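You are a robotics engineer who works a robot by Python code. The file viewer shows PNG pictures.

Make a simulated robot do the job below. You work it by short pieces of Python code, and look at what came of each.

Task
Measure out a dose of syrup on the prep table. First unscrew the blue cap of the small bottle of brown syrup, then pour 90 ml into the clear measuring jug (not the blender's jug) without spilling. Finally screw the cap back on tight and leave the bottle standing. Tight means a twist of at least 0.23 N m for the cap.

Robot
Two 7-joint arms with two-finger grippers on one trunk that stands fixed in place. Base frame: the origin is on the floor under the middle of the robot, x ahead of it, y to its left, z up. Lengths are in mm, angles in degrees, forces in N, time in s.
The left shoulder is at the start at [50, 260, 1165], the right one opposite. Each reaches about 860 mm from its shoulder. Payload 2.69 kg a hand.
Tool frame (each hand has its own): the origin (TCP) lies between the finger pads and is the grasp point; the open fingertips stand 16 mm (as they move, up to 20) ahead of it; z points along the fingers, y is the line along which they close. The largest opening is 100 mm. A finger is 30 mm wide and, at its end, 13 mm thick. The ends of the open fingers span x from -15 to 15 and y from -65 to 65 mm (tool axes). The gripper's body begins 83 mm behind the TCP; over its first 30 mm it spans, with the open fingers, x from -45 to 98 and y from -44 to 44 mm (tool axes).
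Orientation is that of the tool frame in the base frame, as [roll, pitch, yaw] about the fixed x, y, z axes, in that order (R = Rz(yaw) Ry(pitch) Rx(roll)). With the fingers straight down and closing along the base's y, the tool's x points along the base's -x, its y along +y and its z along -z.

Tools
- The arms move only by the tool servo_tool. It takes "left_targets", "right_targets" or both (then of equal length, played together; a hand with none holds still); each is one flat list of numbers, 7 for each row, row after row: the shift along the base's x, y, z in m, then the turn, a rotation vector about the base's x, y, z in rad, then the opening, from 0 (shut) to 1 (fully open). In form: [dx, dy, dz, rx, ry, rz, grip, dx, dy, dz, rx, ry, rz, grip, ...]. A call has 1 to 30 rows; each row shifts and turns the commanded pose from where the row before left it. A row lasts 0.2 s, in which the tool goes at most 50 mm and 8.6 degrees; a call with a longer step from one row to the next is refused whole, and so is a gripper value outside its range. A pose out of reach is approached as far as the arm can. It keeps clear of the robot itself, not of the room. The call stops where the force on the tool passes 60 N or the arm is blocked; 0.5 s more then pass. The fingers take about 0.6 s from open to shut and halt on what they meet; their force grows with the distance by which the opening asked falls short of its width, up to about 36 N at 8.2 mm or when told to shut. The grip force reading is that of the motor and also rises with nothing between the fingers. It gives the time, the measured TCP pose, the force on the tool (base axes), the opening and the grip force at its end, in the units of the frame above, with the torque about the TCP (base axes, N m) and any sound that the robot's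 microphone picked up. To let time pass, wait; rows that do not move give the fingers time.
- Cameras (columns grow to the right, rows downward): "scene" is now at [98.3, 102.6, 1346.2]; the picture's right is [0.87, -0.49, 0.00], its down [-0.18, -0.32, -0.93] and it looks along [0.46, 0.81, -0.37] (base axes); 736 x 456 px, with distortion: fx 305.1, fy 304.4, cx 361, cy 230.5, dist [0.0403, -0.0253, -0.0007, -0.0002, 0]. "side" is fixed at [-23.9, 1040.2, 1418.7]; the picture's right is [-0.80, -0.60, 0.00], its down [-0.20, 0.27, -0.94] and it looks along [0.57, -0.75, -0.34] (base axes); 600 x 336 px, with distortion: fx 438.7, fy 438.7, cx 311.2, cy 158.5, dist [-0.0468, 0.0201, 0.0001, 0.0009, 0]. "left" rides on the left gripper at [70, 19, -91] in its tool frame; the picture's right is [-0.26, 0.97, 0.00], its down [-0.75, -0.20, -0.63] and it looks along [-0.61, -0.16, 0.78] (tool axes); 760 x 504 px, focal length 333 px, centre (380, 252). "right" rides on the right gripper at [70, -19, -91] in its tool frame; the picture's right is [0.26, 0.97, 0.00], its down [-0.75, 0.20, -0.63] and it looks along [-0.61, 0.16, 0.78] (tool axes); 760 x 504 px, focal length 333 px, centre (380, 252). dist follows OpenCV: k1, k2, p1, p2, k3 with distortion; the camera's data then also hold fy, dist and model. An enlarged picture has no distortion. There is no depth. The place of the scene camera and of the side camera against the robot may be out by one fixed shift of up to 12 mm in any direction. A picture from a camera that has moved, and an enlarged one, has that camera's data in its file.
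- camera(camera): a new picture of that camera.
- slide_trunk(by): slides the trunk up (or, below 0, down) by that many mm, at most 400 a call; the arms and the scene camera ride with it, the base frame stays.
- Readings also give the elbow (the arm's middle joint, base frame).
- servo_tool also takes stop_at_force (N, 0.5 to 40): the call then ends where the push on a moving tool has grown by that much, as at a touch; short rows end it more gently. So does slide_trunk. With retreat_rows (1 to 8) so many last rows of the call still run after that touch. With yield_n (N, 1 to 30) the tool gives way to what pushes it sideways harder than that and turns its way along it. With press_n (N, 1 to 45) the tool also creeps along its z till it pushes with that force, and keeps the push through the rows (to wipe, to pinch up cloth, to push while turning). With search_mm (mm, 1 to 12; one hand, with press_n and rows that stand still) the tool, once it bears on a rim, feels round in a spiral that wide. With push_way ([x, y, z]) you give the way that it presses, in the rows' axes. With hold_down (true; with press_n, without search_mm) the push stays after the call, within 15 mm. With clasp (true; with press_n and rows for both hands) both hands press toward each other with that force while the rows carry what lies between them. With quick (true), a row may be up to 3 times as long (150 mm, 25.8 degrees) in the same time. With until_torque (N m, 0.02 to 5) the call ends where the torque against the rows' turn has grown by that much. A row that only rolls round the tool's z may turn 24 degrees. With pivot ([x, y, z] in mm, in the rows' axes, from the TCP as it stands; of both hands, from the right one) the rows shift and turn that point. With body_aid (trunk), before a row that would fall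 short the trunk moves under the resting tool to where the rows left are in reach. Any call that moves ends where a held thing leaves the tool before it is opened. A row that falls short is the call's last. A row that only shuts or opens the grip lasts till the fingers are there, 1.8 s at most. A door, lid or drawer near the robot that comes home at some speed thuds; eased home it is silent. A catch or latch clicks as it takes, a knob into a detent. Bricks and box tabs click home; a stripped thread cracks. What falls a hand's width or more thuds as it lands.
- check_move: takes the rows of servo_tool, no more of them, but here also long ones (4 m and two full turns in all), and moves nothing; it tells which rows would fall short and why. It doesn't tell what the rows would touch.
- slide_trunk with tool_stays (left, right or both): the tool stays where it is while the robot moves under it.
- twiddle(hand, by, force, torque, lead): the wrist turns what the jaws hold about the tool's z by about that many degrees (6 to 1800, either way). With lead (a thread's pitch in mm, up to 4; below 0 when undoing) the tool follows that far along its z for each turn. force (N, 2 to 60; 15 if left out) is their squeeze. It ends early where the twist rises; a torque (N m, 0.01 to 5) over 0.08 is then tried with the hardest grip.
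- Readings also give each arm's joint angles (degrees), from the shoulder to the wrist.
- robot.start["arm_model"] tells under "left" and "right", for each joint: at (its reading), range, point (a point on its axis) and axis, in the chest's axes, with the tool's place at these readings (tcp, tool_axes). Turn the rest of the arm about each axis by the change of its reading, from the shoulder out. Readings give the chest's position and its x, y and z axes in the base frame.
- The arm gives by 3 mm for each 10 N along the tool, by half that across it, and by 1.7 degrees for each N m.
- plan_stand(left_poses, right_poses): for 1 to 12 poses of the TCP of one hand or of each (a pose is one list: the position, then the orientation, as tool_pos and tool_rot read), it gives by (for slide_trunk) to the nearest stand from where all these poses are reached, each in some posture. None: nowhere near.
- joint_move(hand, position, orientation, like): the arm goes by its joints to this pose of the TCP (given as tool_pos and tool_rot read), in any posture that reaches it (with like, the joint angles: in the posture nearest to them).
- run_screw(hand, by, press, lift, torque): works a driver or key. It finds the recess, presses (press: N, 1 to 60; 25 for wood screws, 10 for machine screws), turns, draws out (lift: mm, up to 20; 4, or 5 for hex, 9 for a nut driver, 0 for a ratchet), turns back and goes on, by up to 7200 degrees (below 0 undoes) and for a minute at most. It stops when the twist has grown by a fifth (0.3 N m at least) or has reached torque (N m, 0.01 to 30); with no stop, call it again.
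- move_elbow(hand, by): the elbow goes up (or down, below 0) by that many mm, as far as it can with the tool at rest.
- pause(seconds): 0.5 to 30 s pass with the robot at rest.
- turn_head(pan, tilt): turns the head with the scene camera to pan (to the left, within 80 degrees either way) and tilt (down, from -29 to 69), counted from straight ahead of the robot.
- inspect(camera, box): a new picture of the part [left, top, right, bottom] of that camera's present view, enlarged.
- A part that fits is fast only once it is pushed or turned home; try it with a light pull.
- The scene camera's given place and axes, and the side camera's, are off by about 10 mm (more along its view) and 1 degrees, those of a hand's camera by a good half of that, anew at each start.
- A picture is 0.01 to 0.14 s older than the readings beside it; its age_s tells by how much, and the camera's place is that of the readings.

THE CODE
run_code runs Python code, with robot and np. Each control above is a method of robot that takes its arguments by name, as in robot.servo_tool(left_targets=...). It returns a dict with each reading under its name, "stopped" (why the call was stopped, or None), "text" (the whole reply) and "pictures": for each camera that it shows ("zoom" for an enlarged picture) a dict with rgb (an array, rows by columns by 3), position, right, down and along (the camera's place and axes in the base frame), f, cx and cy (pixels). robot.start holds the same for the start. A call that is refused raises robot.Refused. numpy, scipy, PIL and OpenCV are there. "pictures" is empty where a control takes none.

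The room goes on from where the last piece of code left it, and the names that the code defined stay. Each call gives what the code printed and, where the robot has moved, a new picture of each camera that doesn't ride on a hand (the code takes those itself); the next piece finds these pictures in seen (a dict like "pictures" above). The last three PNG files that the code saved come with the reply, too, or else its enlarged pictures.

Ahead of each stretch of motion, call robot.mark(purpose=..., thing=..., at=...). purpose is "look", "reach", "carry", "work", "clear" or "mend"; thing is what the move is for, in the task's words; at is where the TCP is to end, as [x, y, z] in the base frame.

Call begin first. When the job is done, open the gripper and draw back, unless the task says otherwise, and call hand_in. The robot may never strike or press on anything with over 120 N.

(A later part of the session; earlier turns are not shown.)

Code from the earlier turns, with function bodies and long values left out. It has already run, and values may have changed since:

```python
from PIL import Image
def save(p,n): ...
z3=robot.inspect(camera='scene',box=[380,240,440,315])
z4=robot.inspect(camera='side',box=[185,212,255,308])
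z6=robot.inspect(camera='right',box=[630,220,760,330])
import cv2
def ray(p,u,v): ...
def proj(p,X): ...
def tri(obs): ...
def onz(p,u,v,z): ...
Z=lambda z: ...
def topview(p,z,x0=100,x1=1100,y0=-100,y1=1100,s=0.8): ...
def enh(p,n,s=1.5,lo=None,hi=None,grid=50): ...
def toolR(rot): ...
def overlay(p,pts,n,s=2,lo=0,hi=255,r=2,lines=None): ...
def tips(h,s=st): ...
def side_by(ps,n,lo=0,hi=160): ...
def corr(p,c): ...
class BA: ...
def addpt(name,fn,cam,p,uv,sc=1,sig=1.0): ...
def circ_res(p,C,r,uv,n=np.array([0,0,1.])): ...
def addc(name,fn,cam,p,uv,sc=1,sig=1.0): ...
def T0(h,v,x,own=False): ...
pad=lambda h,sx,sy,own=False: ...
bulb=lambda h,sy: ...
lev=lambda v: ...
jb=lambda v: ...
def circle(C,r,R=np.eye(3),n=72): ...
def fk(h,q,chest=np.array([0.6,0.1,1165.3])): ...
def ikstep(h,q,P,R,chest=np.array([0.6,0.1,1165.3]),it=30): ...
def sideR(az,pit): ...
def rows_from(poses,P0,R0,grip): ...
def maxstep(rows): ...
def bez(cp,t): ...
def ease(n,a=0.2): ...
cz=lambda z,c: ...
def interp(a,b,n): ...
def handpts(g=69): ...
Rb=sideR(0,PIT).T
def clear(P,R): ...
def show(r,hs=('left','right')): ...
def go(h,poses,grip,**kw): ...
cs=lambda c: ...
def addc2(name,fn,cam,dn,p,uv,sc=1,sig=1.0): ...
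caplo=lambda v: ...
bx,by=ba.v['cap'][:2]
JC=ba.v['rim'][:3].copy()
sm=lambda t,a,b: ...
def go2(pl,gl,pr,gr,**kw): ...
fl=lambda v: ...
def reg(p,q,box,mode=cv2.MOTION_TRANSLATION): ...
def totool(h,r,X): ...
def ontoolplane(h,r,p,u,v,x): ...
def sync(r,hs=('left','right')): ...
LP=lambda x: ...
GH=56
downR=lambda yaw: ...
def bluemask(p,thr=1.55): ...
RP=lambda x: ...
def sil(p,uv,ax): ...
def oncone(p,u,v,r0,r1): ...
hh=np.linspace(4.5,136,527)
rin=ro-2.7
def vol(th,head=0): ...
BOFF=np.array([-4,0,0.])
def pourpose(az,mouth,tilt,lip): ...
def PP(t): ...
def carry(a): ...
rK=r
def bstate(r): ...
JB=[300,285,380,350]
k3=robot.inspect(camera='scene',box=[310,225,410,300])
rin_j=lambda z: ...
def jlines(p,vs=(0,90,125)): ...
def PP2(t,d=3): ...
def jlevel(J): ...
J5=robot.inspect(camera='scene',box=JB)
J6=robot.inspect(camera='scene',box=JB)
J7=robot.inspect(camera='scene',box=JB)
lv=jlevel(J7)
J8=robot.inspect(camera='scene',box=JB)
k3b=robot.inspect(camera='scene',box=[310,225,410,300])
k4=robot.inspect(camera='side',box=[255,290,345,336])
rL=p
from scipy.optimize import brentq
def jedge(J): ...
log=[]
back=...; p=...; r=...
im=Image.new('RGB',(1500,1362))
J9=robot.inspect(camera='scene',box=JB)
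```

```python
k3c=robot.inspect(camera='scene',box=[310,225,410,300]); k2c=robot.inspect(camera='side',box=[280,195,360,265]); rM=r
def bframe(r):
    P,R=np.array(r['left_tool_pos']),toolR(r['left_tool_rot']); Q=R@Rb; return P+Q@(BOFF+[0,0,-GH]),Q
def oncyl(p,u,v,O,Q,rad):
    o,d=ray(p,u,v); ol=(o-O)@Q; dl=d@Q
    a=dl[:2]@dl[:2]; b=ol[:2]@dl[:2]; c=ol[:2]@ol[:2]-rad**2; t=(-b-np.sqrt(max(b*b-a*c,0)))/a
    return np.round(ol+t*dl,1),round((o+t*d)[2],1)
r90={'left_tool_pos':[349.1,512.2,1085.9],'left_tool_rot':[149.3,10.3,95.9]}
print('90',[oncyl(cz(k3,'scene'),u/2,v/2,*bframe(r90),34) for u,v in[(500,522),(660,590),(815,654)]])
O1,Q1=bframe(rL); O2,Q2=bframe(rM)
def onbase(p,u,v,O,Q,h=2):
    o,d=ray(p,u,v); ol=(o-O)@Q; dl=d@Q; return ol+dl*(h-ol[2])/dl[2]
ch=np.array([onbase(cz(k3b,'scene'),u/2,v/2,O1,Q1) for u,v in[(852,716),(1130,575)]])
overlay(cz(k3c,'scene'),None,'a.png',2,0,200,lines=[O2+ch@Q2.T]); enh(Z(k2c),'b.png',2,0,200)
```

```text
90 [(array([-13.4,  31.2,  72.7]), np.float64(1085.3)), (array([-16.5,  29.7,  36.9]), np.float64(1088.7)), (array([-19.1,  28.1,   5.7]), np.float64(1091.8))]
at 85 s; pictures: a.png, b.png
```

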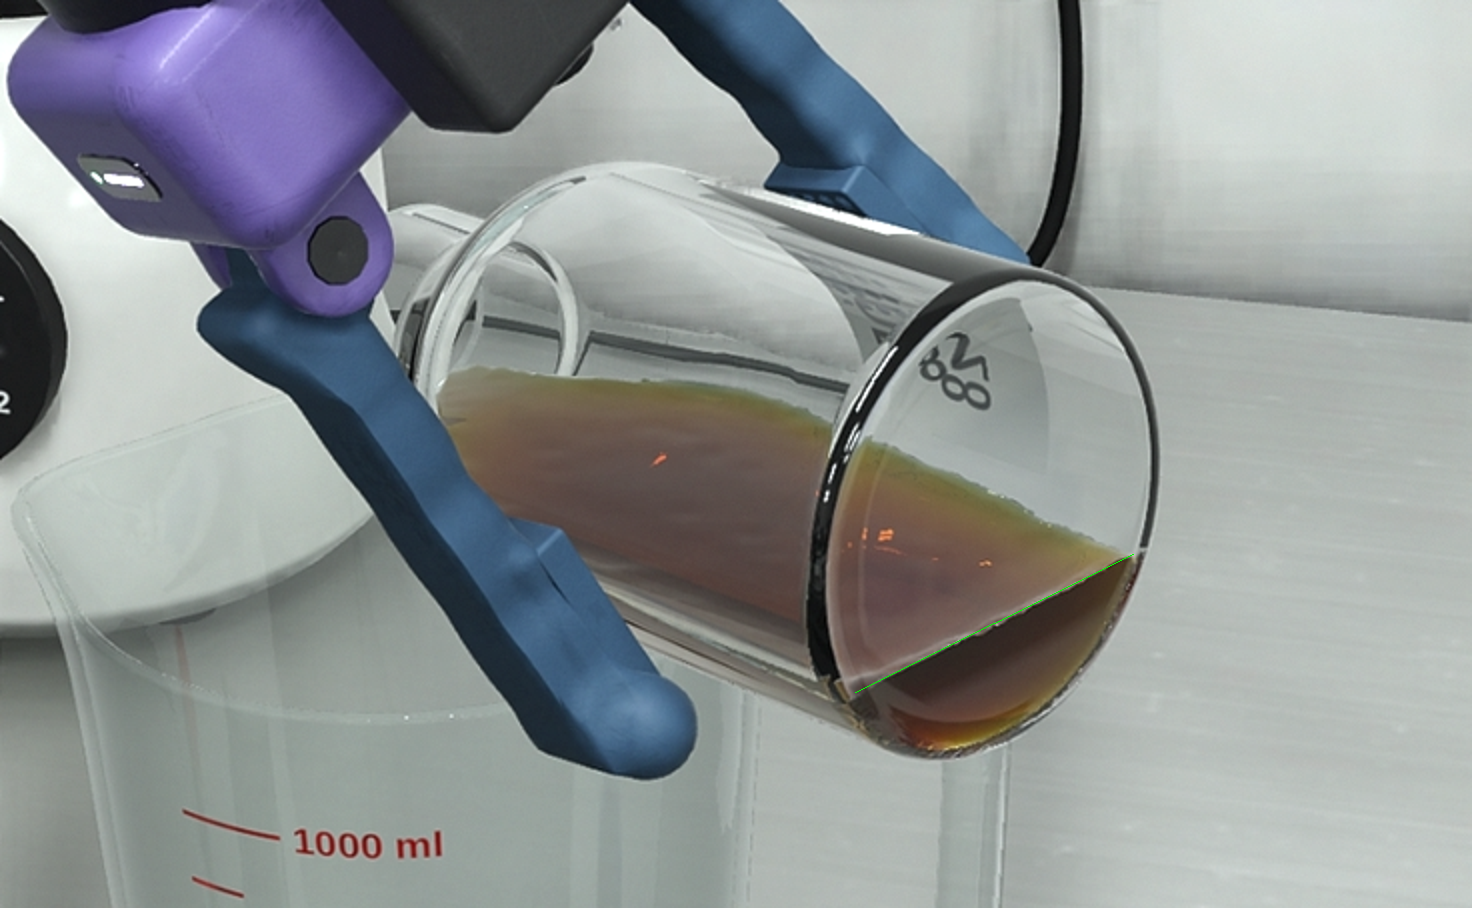

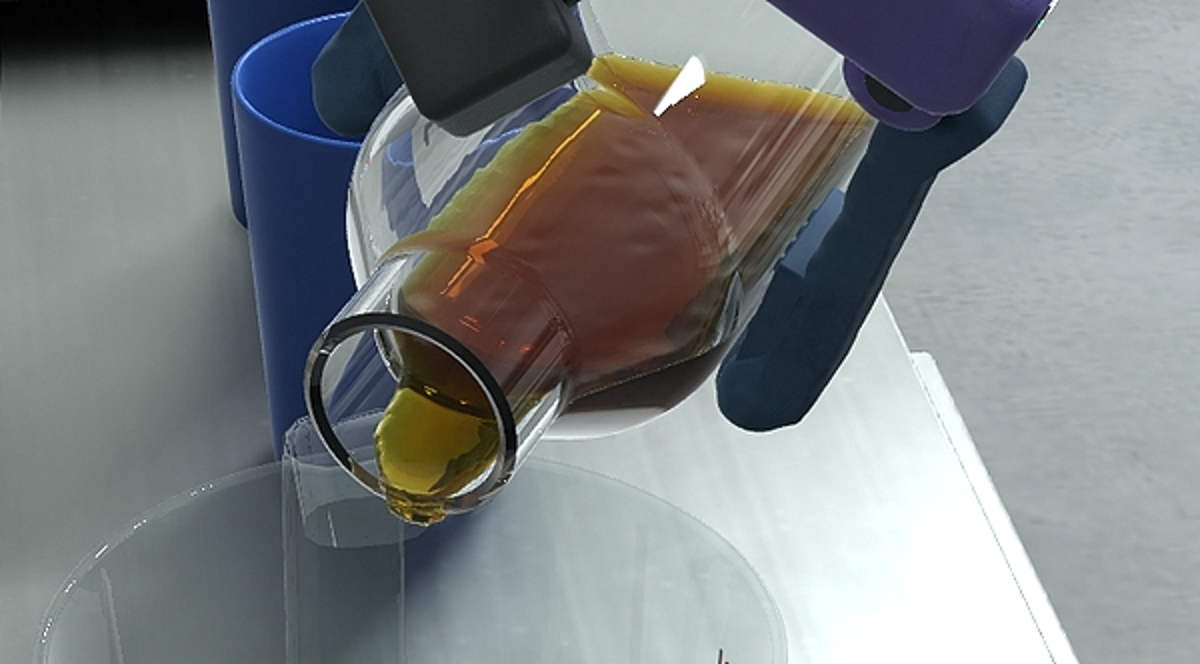

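```python
robot.mark(purpose='work',thing='pour syrup into the clear measuring jug',at=fl(PP2(96.3)[0]))
r=go('left',[PP2(t) for t in(94,91,88,86,86.5,88.5,91,93.5,95.3,96.3)],0); print(r['time_s'],bstate(r)[0])
log=[];es=[];back=False
for i in range(12):
    J=robot.inspect(camera='scene',box=JB); e=jedge(J); log.append(J); es.append(e); print(i,e)
    if e>=916.4:
        r=go('left',[PP2(t) for t in(92.5,87,82,78)],0); back=True; break
    if i>=3 and abs(e-es[-3])<0.08: break
    p=robot.pause(seconds=0.5); print('  t',p['time_s'])
print('back',back)
im=Image.new('RGB',(1500,1362))
for i,J in enumerate(log[:9]): im.paste(Image.fromarray(np.asarray(Z(J)['rgb']).astype(np.uint8)[:,80:580]),((i%3)*500,(i//3)*454))
im.save('a.png')
J9=robot.inspect(camera='scene',box=JB); print(jedge(J9)); overlay(cz(J9,'scene'),None,'b.png',2,0,200,lines=jlines(0))
```

```text
86.9 96.46787161099529
0 915.35
  t 87.5
1 915.85
  t 88.0
2 916.65
back True
916.9
at 90 s; pictures: scene, side, a.png, b.png
```

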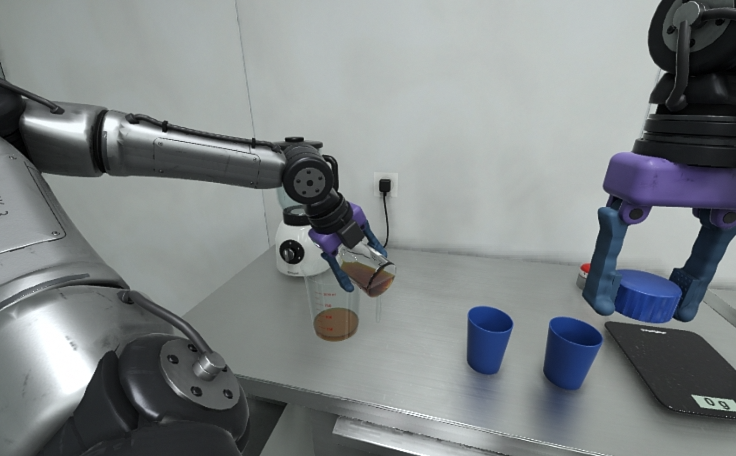

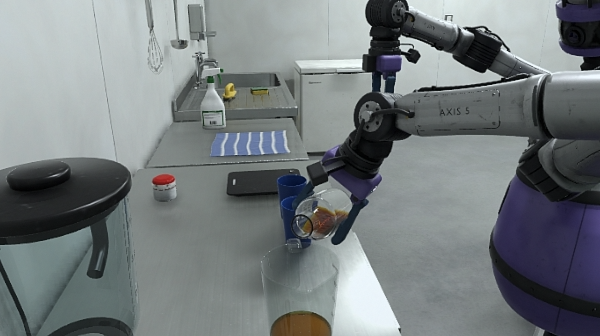

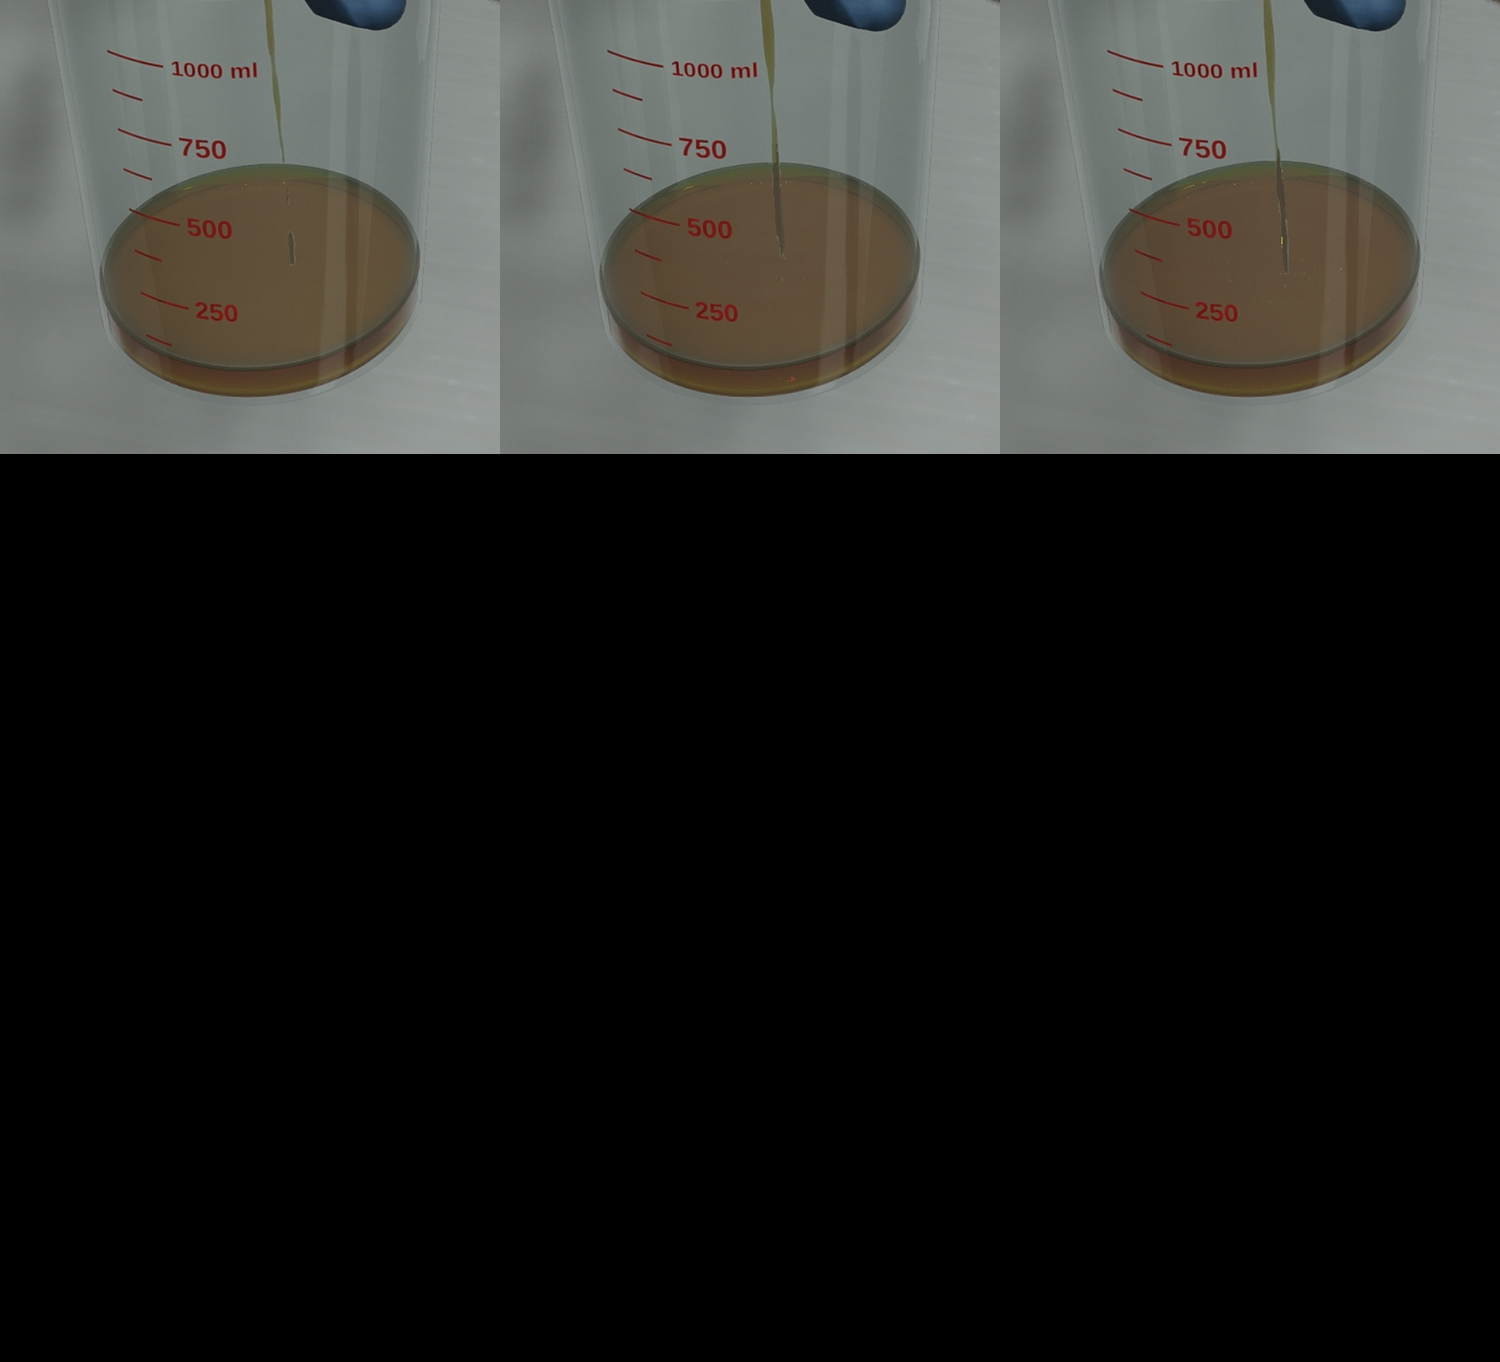

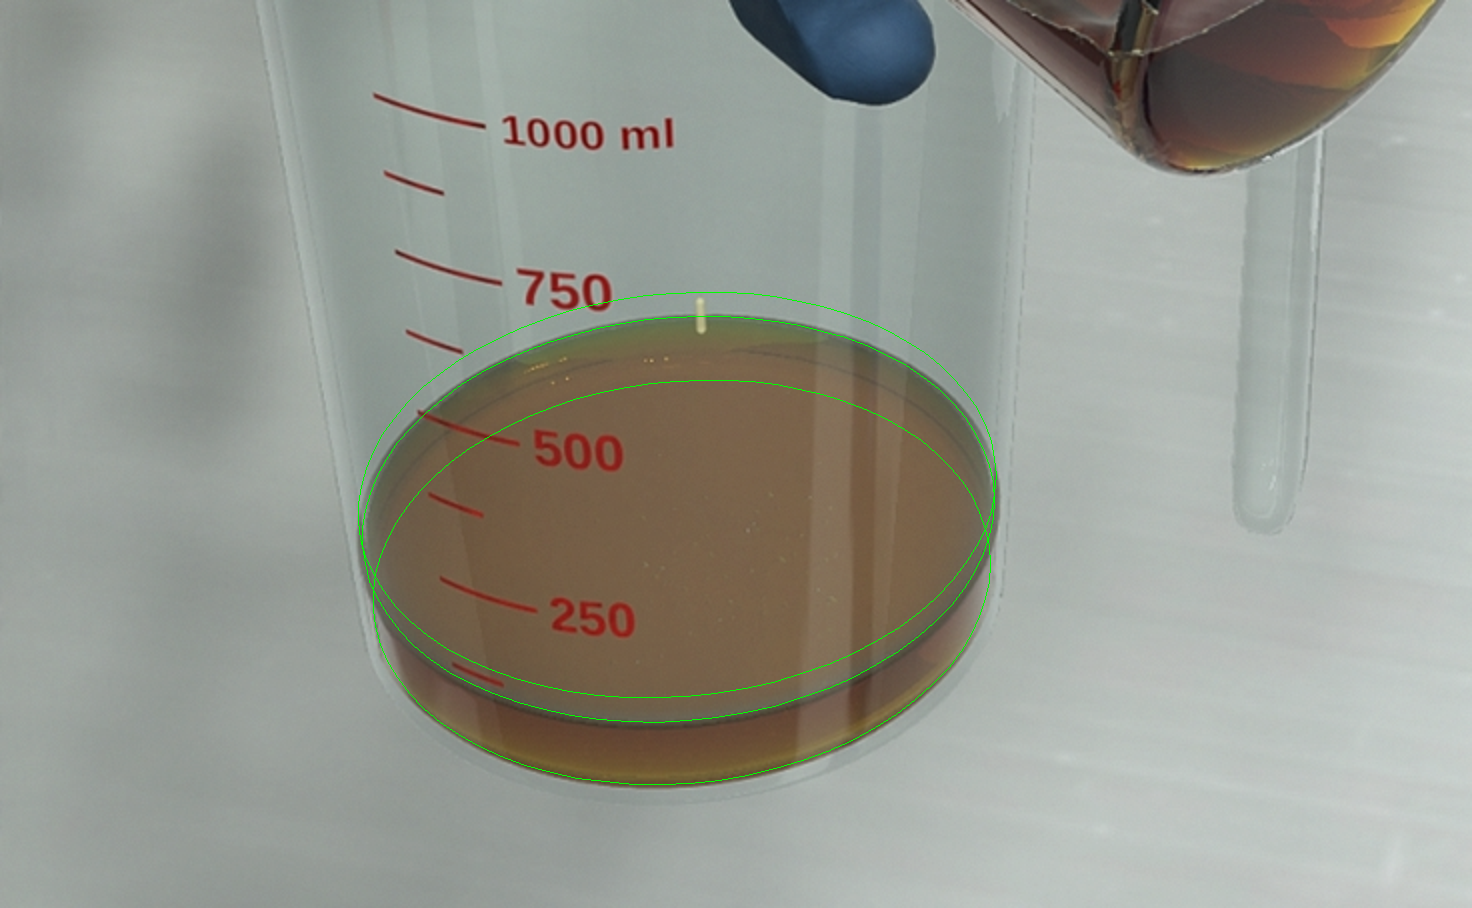

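```python
p=robot.pause(seconds=3); print(p['time_s'],p.get('left_mean force')); rN=p
J10=robot.inspect(camera='scene',box=JB); print(jedge(J10))
def colprof(J,u0=318,u1=334):
    a=np.asarray(Z(J)['rgb']).astype(float)[:,u0:u1].mean(1); return a
im=Image.new('RGB',(1500,900))
for i,J in enumerate((J8,J10)):
    a=np.clip(np.asarray(Z(J)['rgb']).astype(float)[320:410,200:500]/150,0,1)*255
    im.paste(Image.fromarray(a.astype(np.uint8)).resize((1500,450),Image.BICUBIC),(0,450*i))
im.save('a.png')
overlay(cz(J10,'scene'),None,'b.png',2,0,200,lines=jlines(0))
k5=robot.inspect(camera='side',box=[240,190,370,336]); overlay(cz(k5,'side'),None,'c.png',2.4,0,200,lines=jlines(0))
```

```text
94.5 [0.05, 0.09, -3.14]
915.7
at 95 s; pictures: scene, side, a.png, b.png, c.png
```

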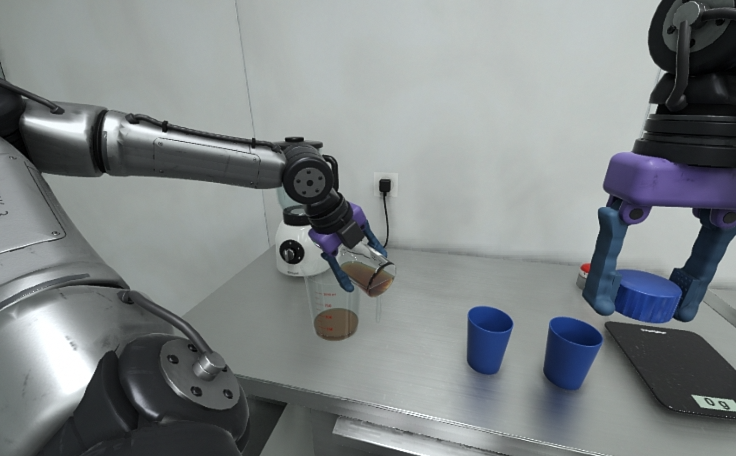

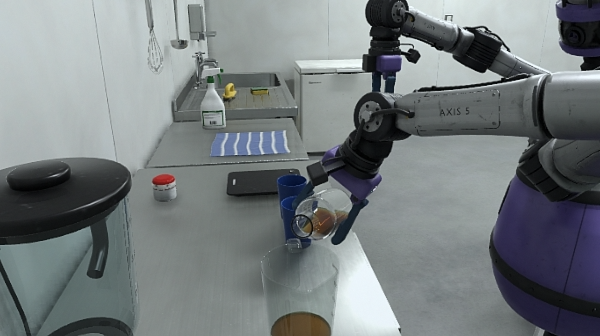

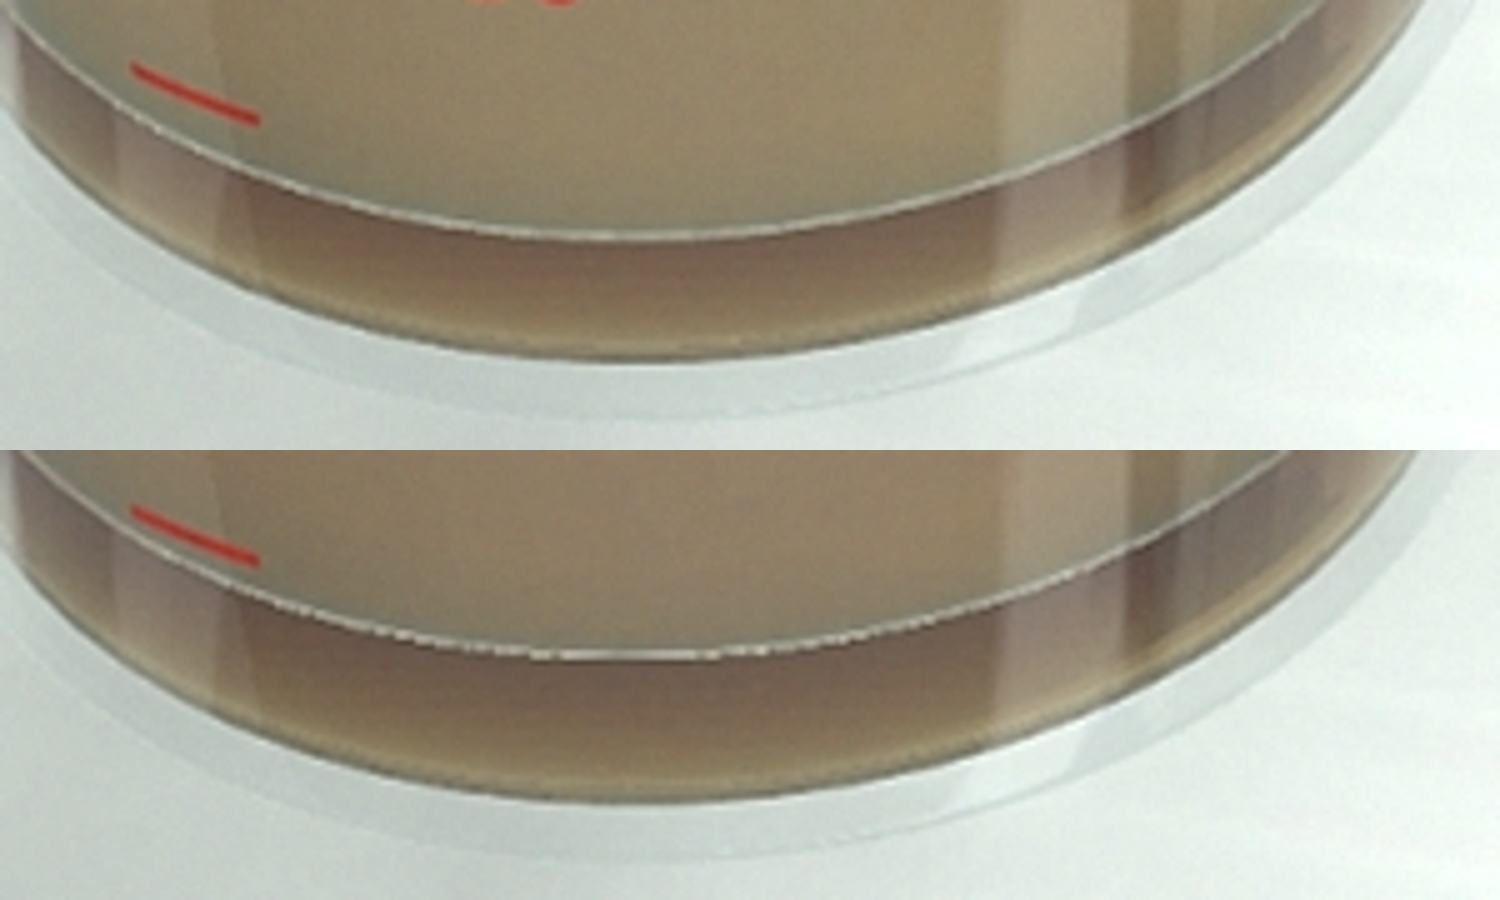

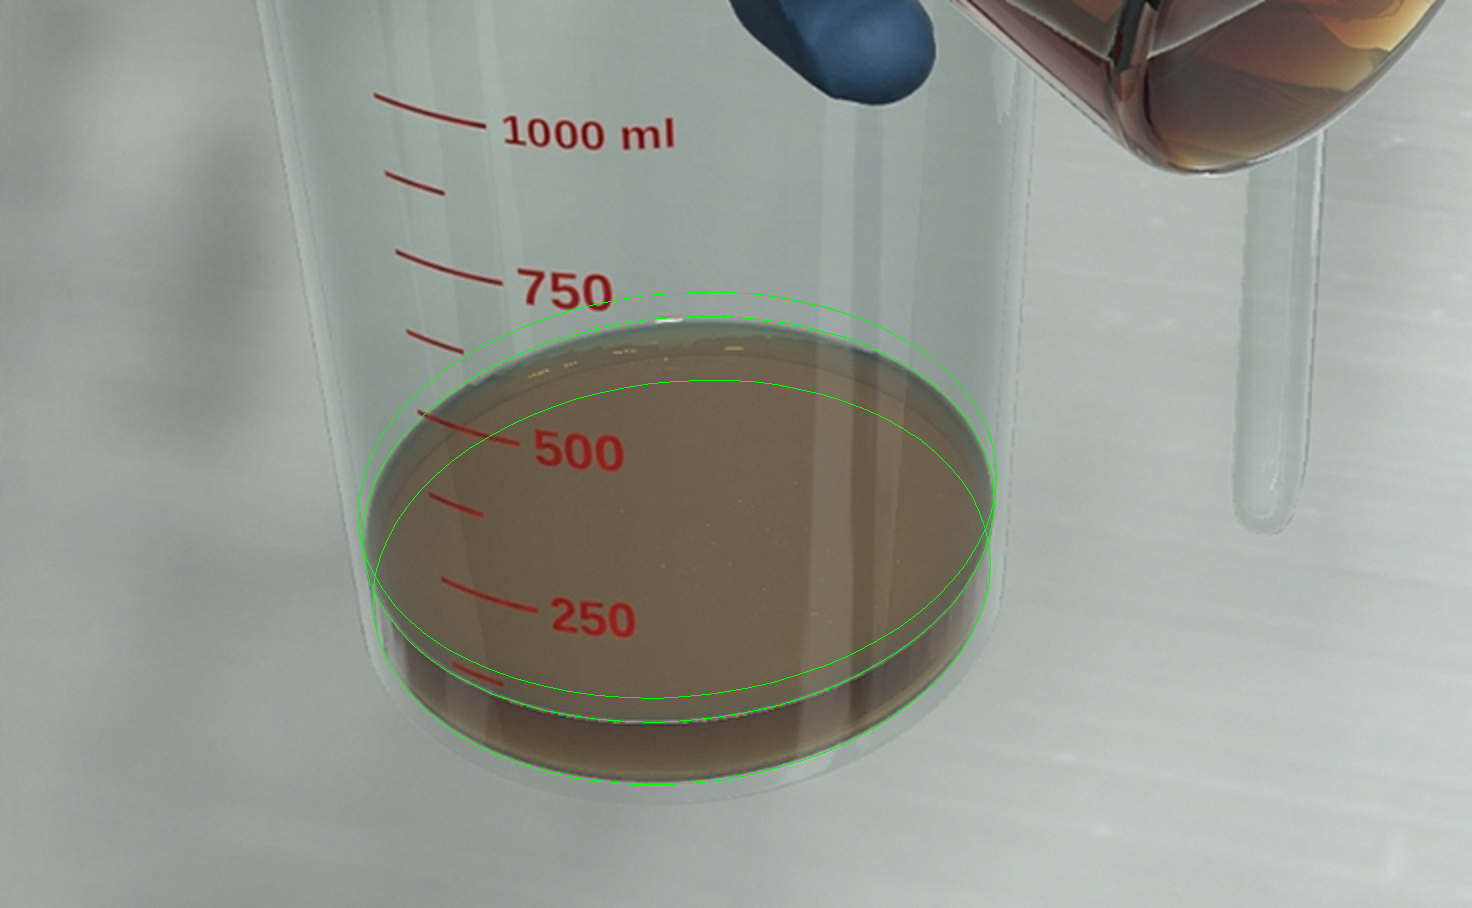

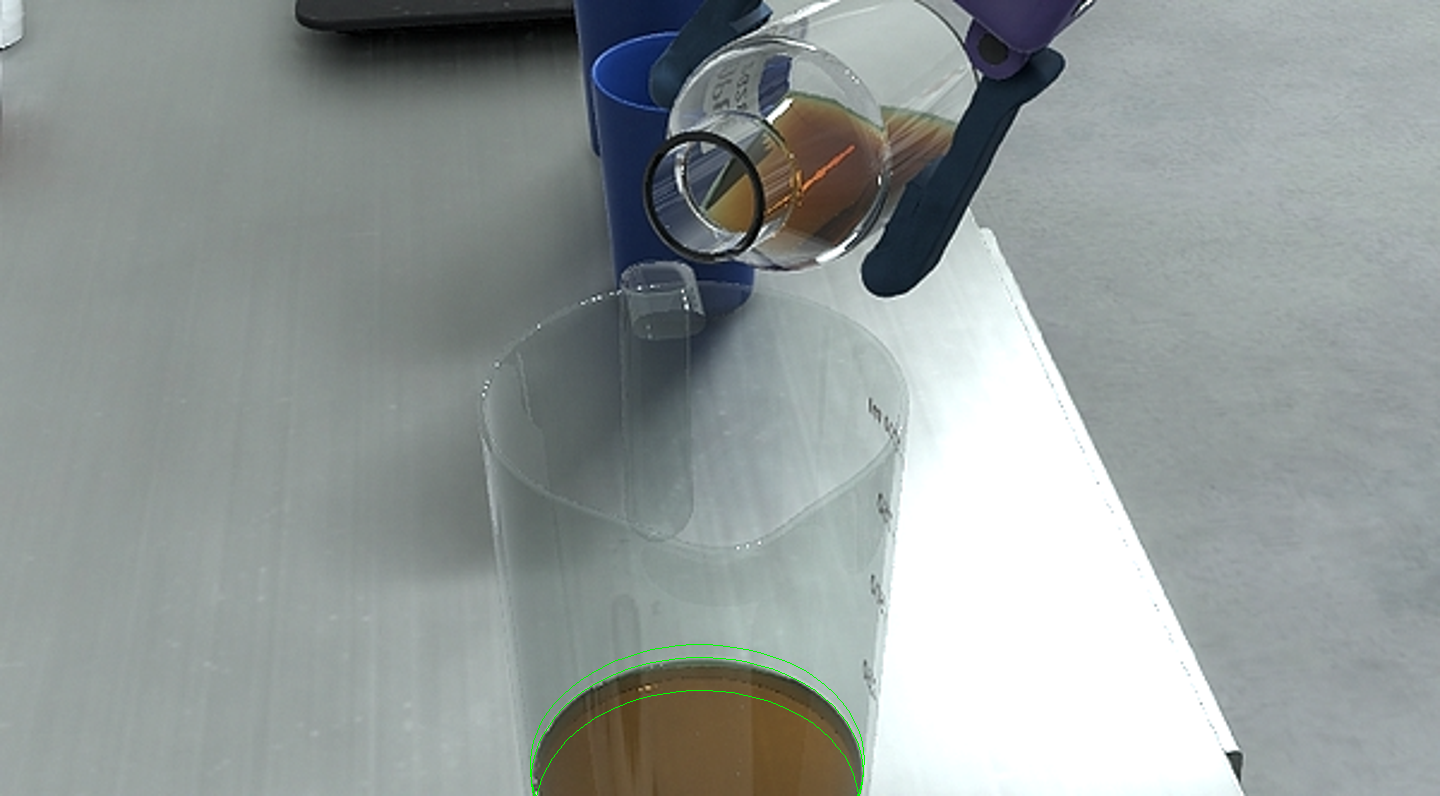

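```python
k6=robot.inspect(camera='scene',box=[310,228,410,303]); enh(Z(k6),'a.png',2,0,180)
lN=robot.camera(camera='left'); k7=robot.inspect(camera='left',box=[230,90,550,435]); enh(Z(k7),'b.png',2,0,200)
k8=robot.inspect(camera='left',box=[20,0,280,180]); enh(Z(k8),'c.png',2,0,255)
print(bstate(rN)[0],rN['left_tool_pos'],rN['left_tool_rot'])
```

```text
78.04109155997202 [347.9, 510.3, 1084.5] [150.9, -1.5, 96.0]
at 95 s; pictures: a.png, b.png, c.png
```

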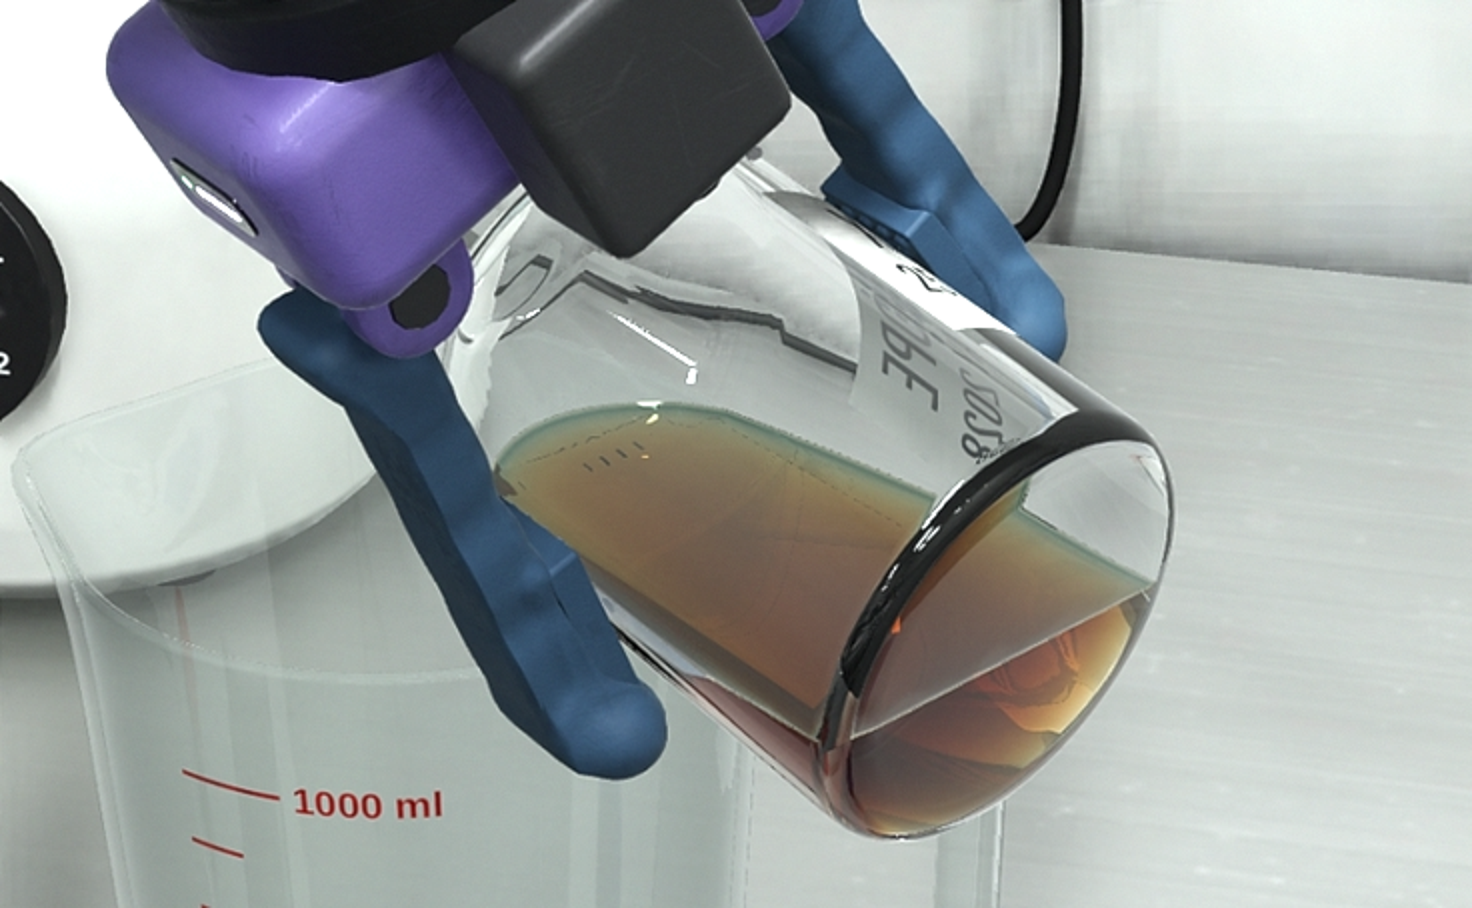

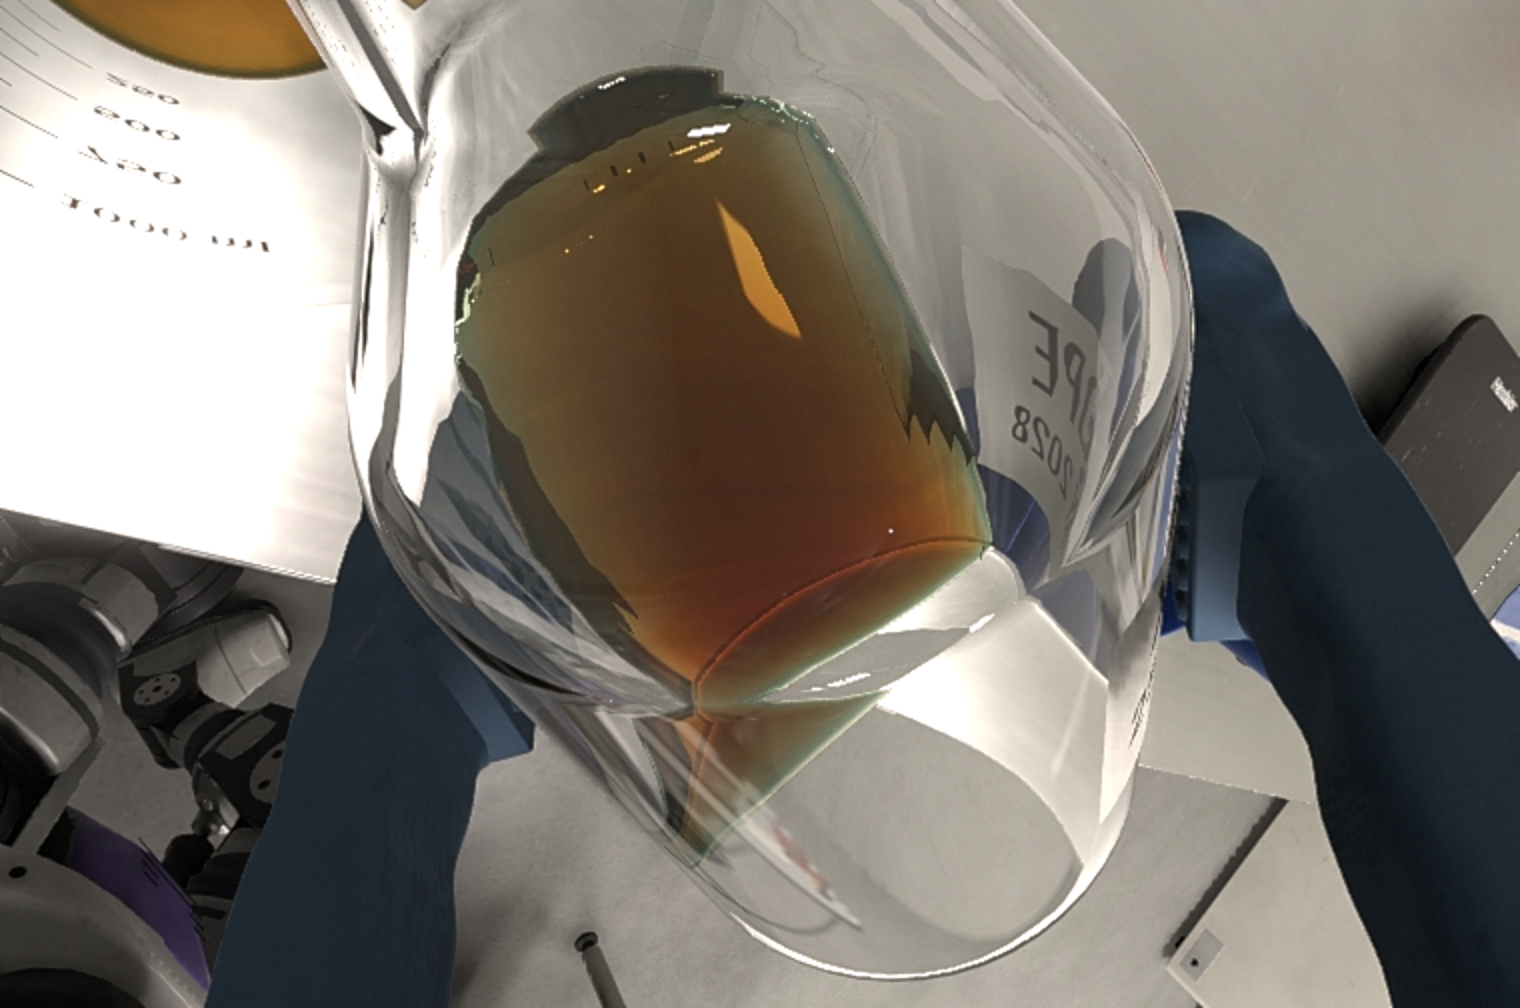

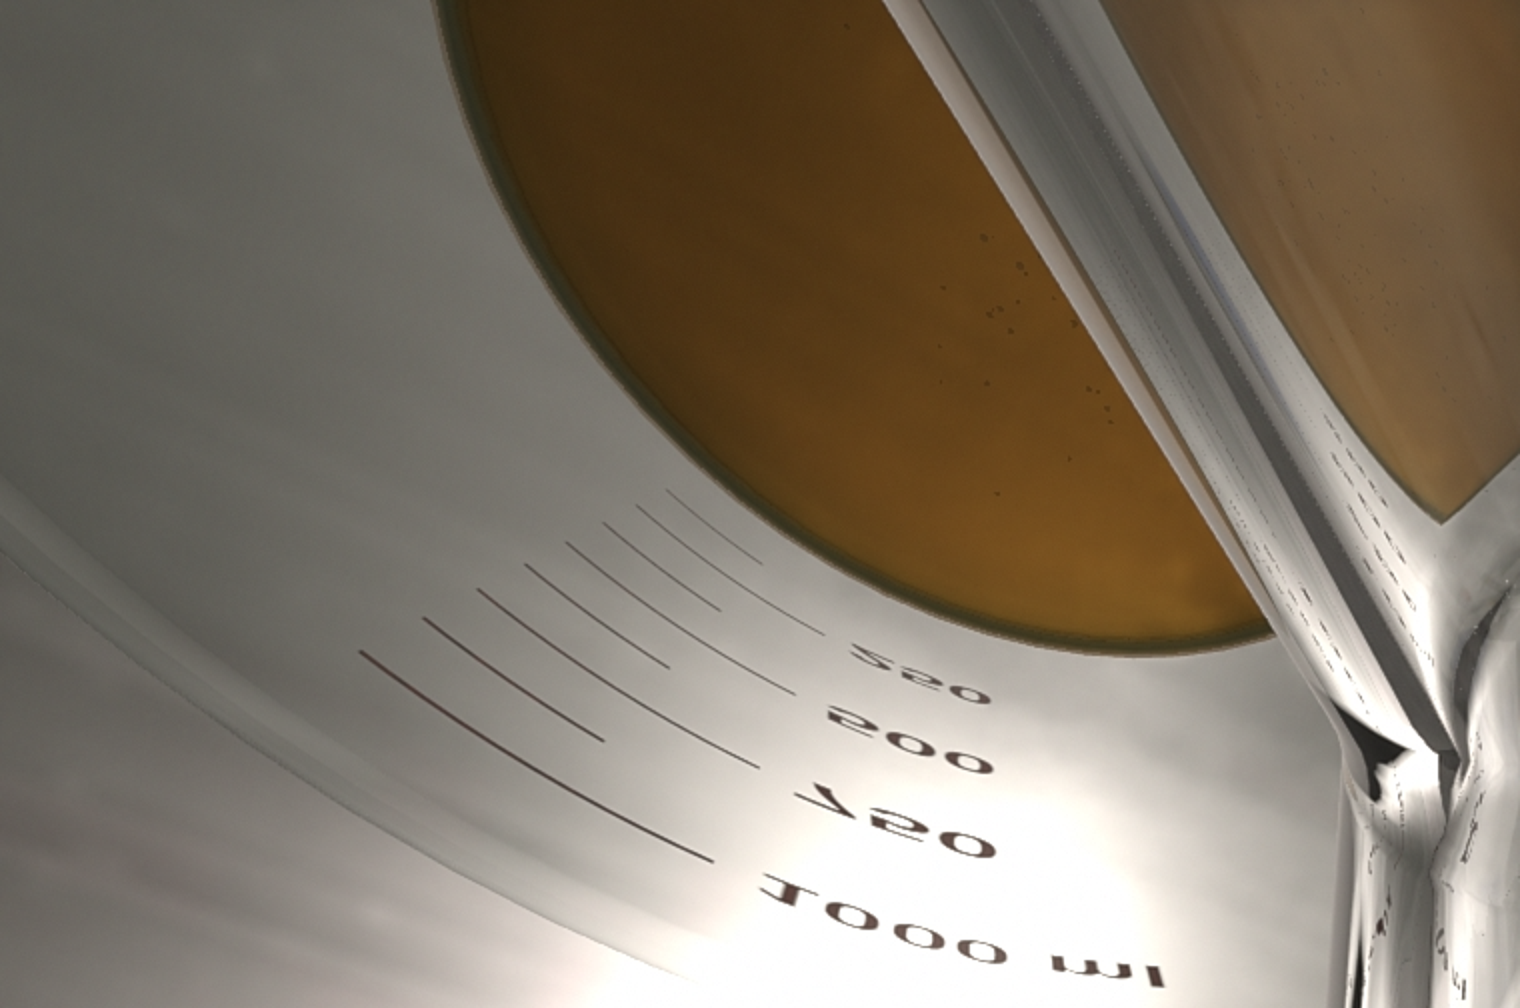

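```python
def refr(d,n,eta):
    if d@n>0: n=-n
    c=-d@n; k=1-eta**2*(1-c*c); return eta*d+(eta*c-np.sqrt(max(k,0)))*n
def hitcyl(o,d,rad,far=False):
    a=d[:2]@d[:2]; b=o[:2]@d[:2]; c=o[:2]@o[:2]-rad**2; t=(-b+(1 if far else -1)*np.sqrt(max(b*b-a*c,0)))/a
    X=o+t*d; return X,np.r_[X[:2],0]/np.linalg.norm(X[:2])
def trace(p,u,v,O,Q,kind,ng=1.48,Ro=35.1,Ri=32.4,fl_=4.5):
    o,d=ray(p,u,v); o=(o-O)@Q; d=d@Q
    if kind=='base':
        X=o-d*o[2]/d[2]; d=refr(d,np.array([0,0,1.]),1/ng); X=X+d*fl_/d[2]
    else:
        X,n=hitcyl(o,d,Ro); d=refr(d,n,1/ng); X,n=hitcyl(X,d,Ri)
        if kind!='near':
            d=refr(d,n,ng)
            if kind=='far': X,n=hitcyl(X,d,Ri,True)
            else: X=X+d*(fl_-X[2])/d[2]
    return X,(Q@X)[2]
def volz(th,zl):
    t=np.radians(max(th,0.01)); s0=np.clip((hh*np.cos(t)-zl)/np.sin(t)/rin,-1,1)
    return np.trapezoid(rin**2*(np.arccos(s0)-s0*np.sqrt(1-s0**2)),hh)/1000
def silr(p,u,v,O,Q):
    o,d=ray(p,u,v); o=(o-O)@Q; d=d@Q; t=-(o[:2]@d[:2])/(d[:2]@d[:2]); X=o+t*d; return round(float(X[2]),1),round(float(np.linalg.norm(X[:2])),2)
def rep(name,p,O,Q,items,sc=2):
    th=np.degrees(np.arccos(Q[2,2]))
    for kind,pts in items:
        if kind=='sil': print(name,kind,[silr(p,u/sc,v/sc,O,Q) for u,v in pts]); continue
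        o=[trace(p,u/sc,v/sc,O,Q,kind) for u,v in pts]
        print(name,kind,[(round(float(X[2])),round(float(z),2),round(float(volz(th,z)),1)) for X,z in o])
ON,QN=bframe(rN)
rep('now',cz(k6,'scene'),ON,QN,[('sil',[(770,160),(1120,402),(640,655),(800,785)]),('base',[(858,734),(1000,663),(1135,595)]),('near',[(700,686),(760,713),(812,737)]),('far',[(780,428),(850,458),(925,493)])])
rep('nowL',cz(k7,'left'),ON,QN,[('sil',[(600,795),(700,895),(1150,700)]),('floor',[(740,826),(800,770),(870,708)])])
kk=robot.inspect(camera='scene',box=[280,225,430,350]); OK_,QK=bframe(rK)
rep('70',cz(kk,'scene'),OK_,QK,[('sil',[(730,425),(830,525),(1030,302)]),('base',[(935,422),(1050,362)]),('near',[(700,346),(790,388),(870,424)]),('far',[(850,258),(980,316)])])
OU=np.array([bx,by,901.0]); I3=np.eye(3)
rep('up',cz(z3,'scene'),OU,I3,[('near',[(330,309),(365,314),(400,312)])],1)
rep('upfloor',cz(z3,'scene'),OU,I3,[('near',[(800,905),(720,888),(900,897)])],2.2)
rep('upS',cz(z4,'side'),OU,I3,[('near',[(255,230),(285,234),(315,231)])],1)
rep('upR',cz(z6,'right'),OU,I3,[('near',[(340,173),(380,150),(420,135)])],1)
rep('upRfloor',cz(z6,'right'),OU,I3,[('near',[(750,100),(620,122),(480,215),(423,320)])],2)
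overlay(cz(k6,'scene'),None,'a.png',2,0,220,lines=[circle(ON+QN@[0,0,h],q,QN) for h,q in[(0,31),(4,35.1),(45,35.1),(85,35.1)]])
```

```text
now sil [(82.0, 35.37), (8.7, 35.9), (46.6, 34.54), (12.7, 33.88)]
now base [(4, -2.37, 76.9), (4, -2.93, 73.8), (4, -3.39, 71.3)]
now near [(29, -5.82, 58.4), (16, -3.7, 69.6), (5, -2.55, 75.9)]
now far [(73, -4.08, 67.5), (59, -4.51, 65.2), (44, -5.15, 61.9)]
nowL sil [(51.6, 35.76), (16.0, 35.74), (30.7, 34.44)]
nowL floor [(4, -1.26, 83.3), (4, -2.85, 74.2), (4, -3.93, 68.3)]
70 sil [(45.7, 34.62), (9.8, 33.97), (11.5, 35.23)]
70 base [(4, 14.84, 138.8), (4, 14.93, 139.3)]
70 near [(56, 18.31, 161.1), (28, 18.43, 161.9), (7, 17.52, 156.0)]
70 far [(68, 12.91, 126.7), (27, 13.37, 129.5)]
up near [(48, 48.41, 144.7), (49, 48.9, 146.3), (49, 49.1, 147.2)]
upfloor near [(4, 4.28, 0.0), (5, 4.98, 1.2), (3, 3.36, 0.0)]
upS near [(49, 48.75, 145.8), (49, 49.1, 147.2), (48, 48.46, 144.7)]
upR near [(49, 49.08, 147.2), (49, 49.01, 147.2), (49, 48.65, 145.5)]
upRfloor near [(4, 4.22, 0.0), (4, 3.7, 0.0), (5, 4.72, 0.4), (5, 4.76, 1.2)]
at 95 s; pictures: a.png
```

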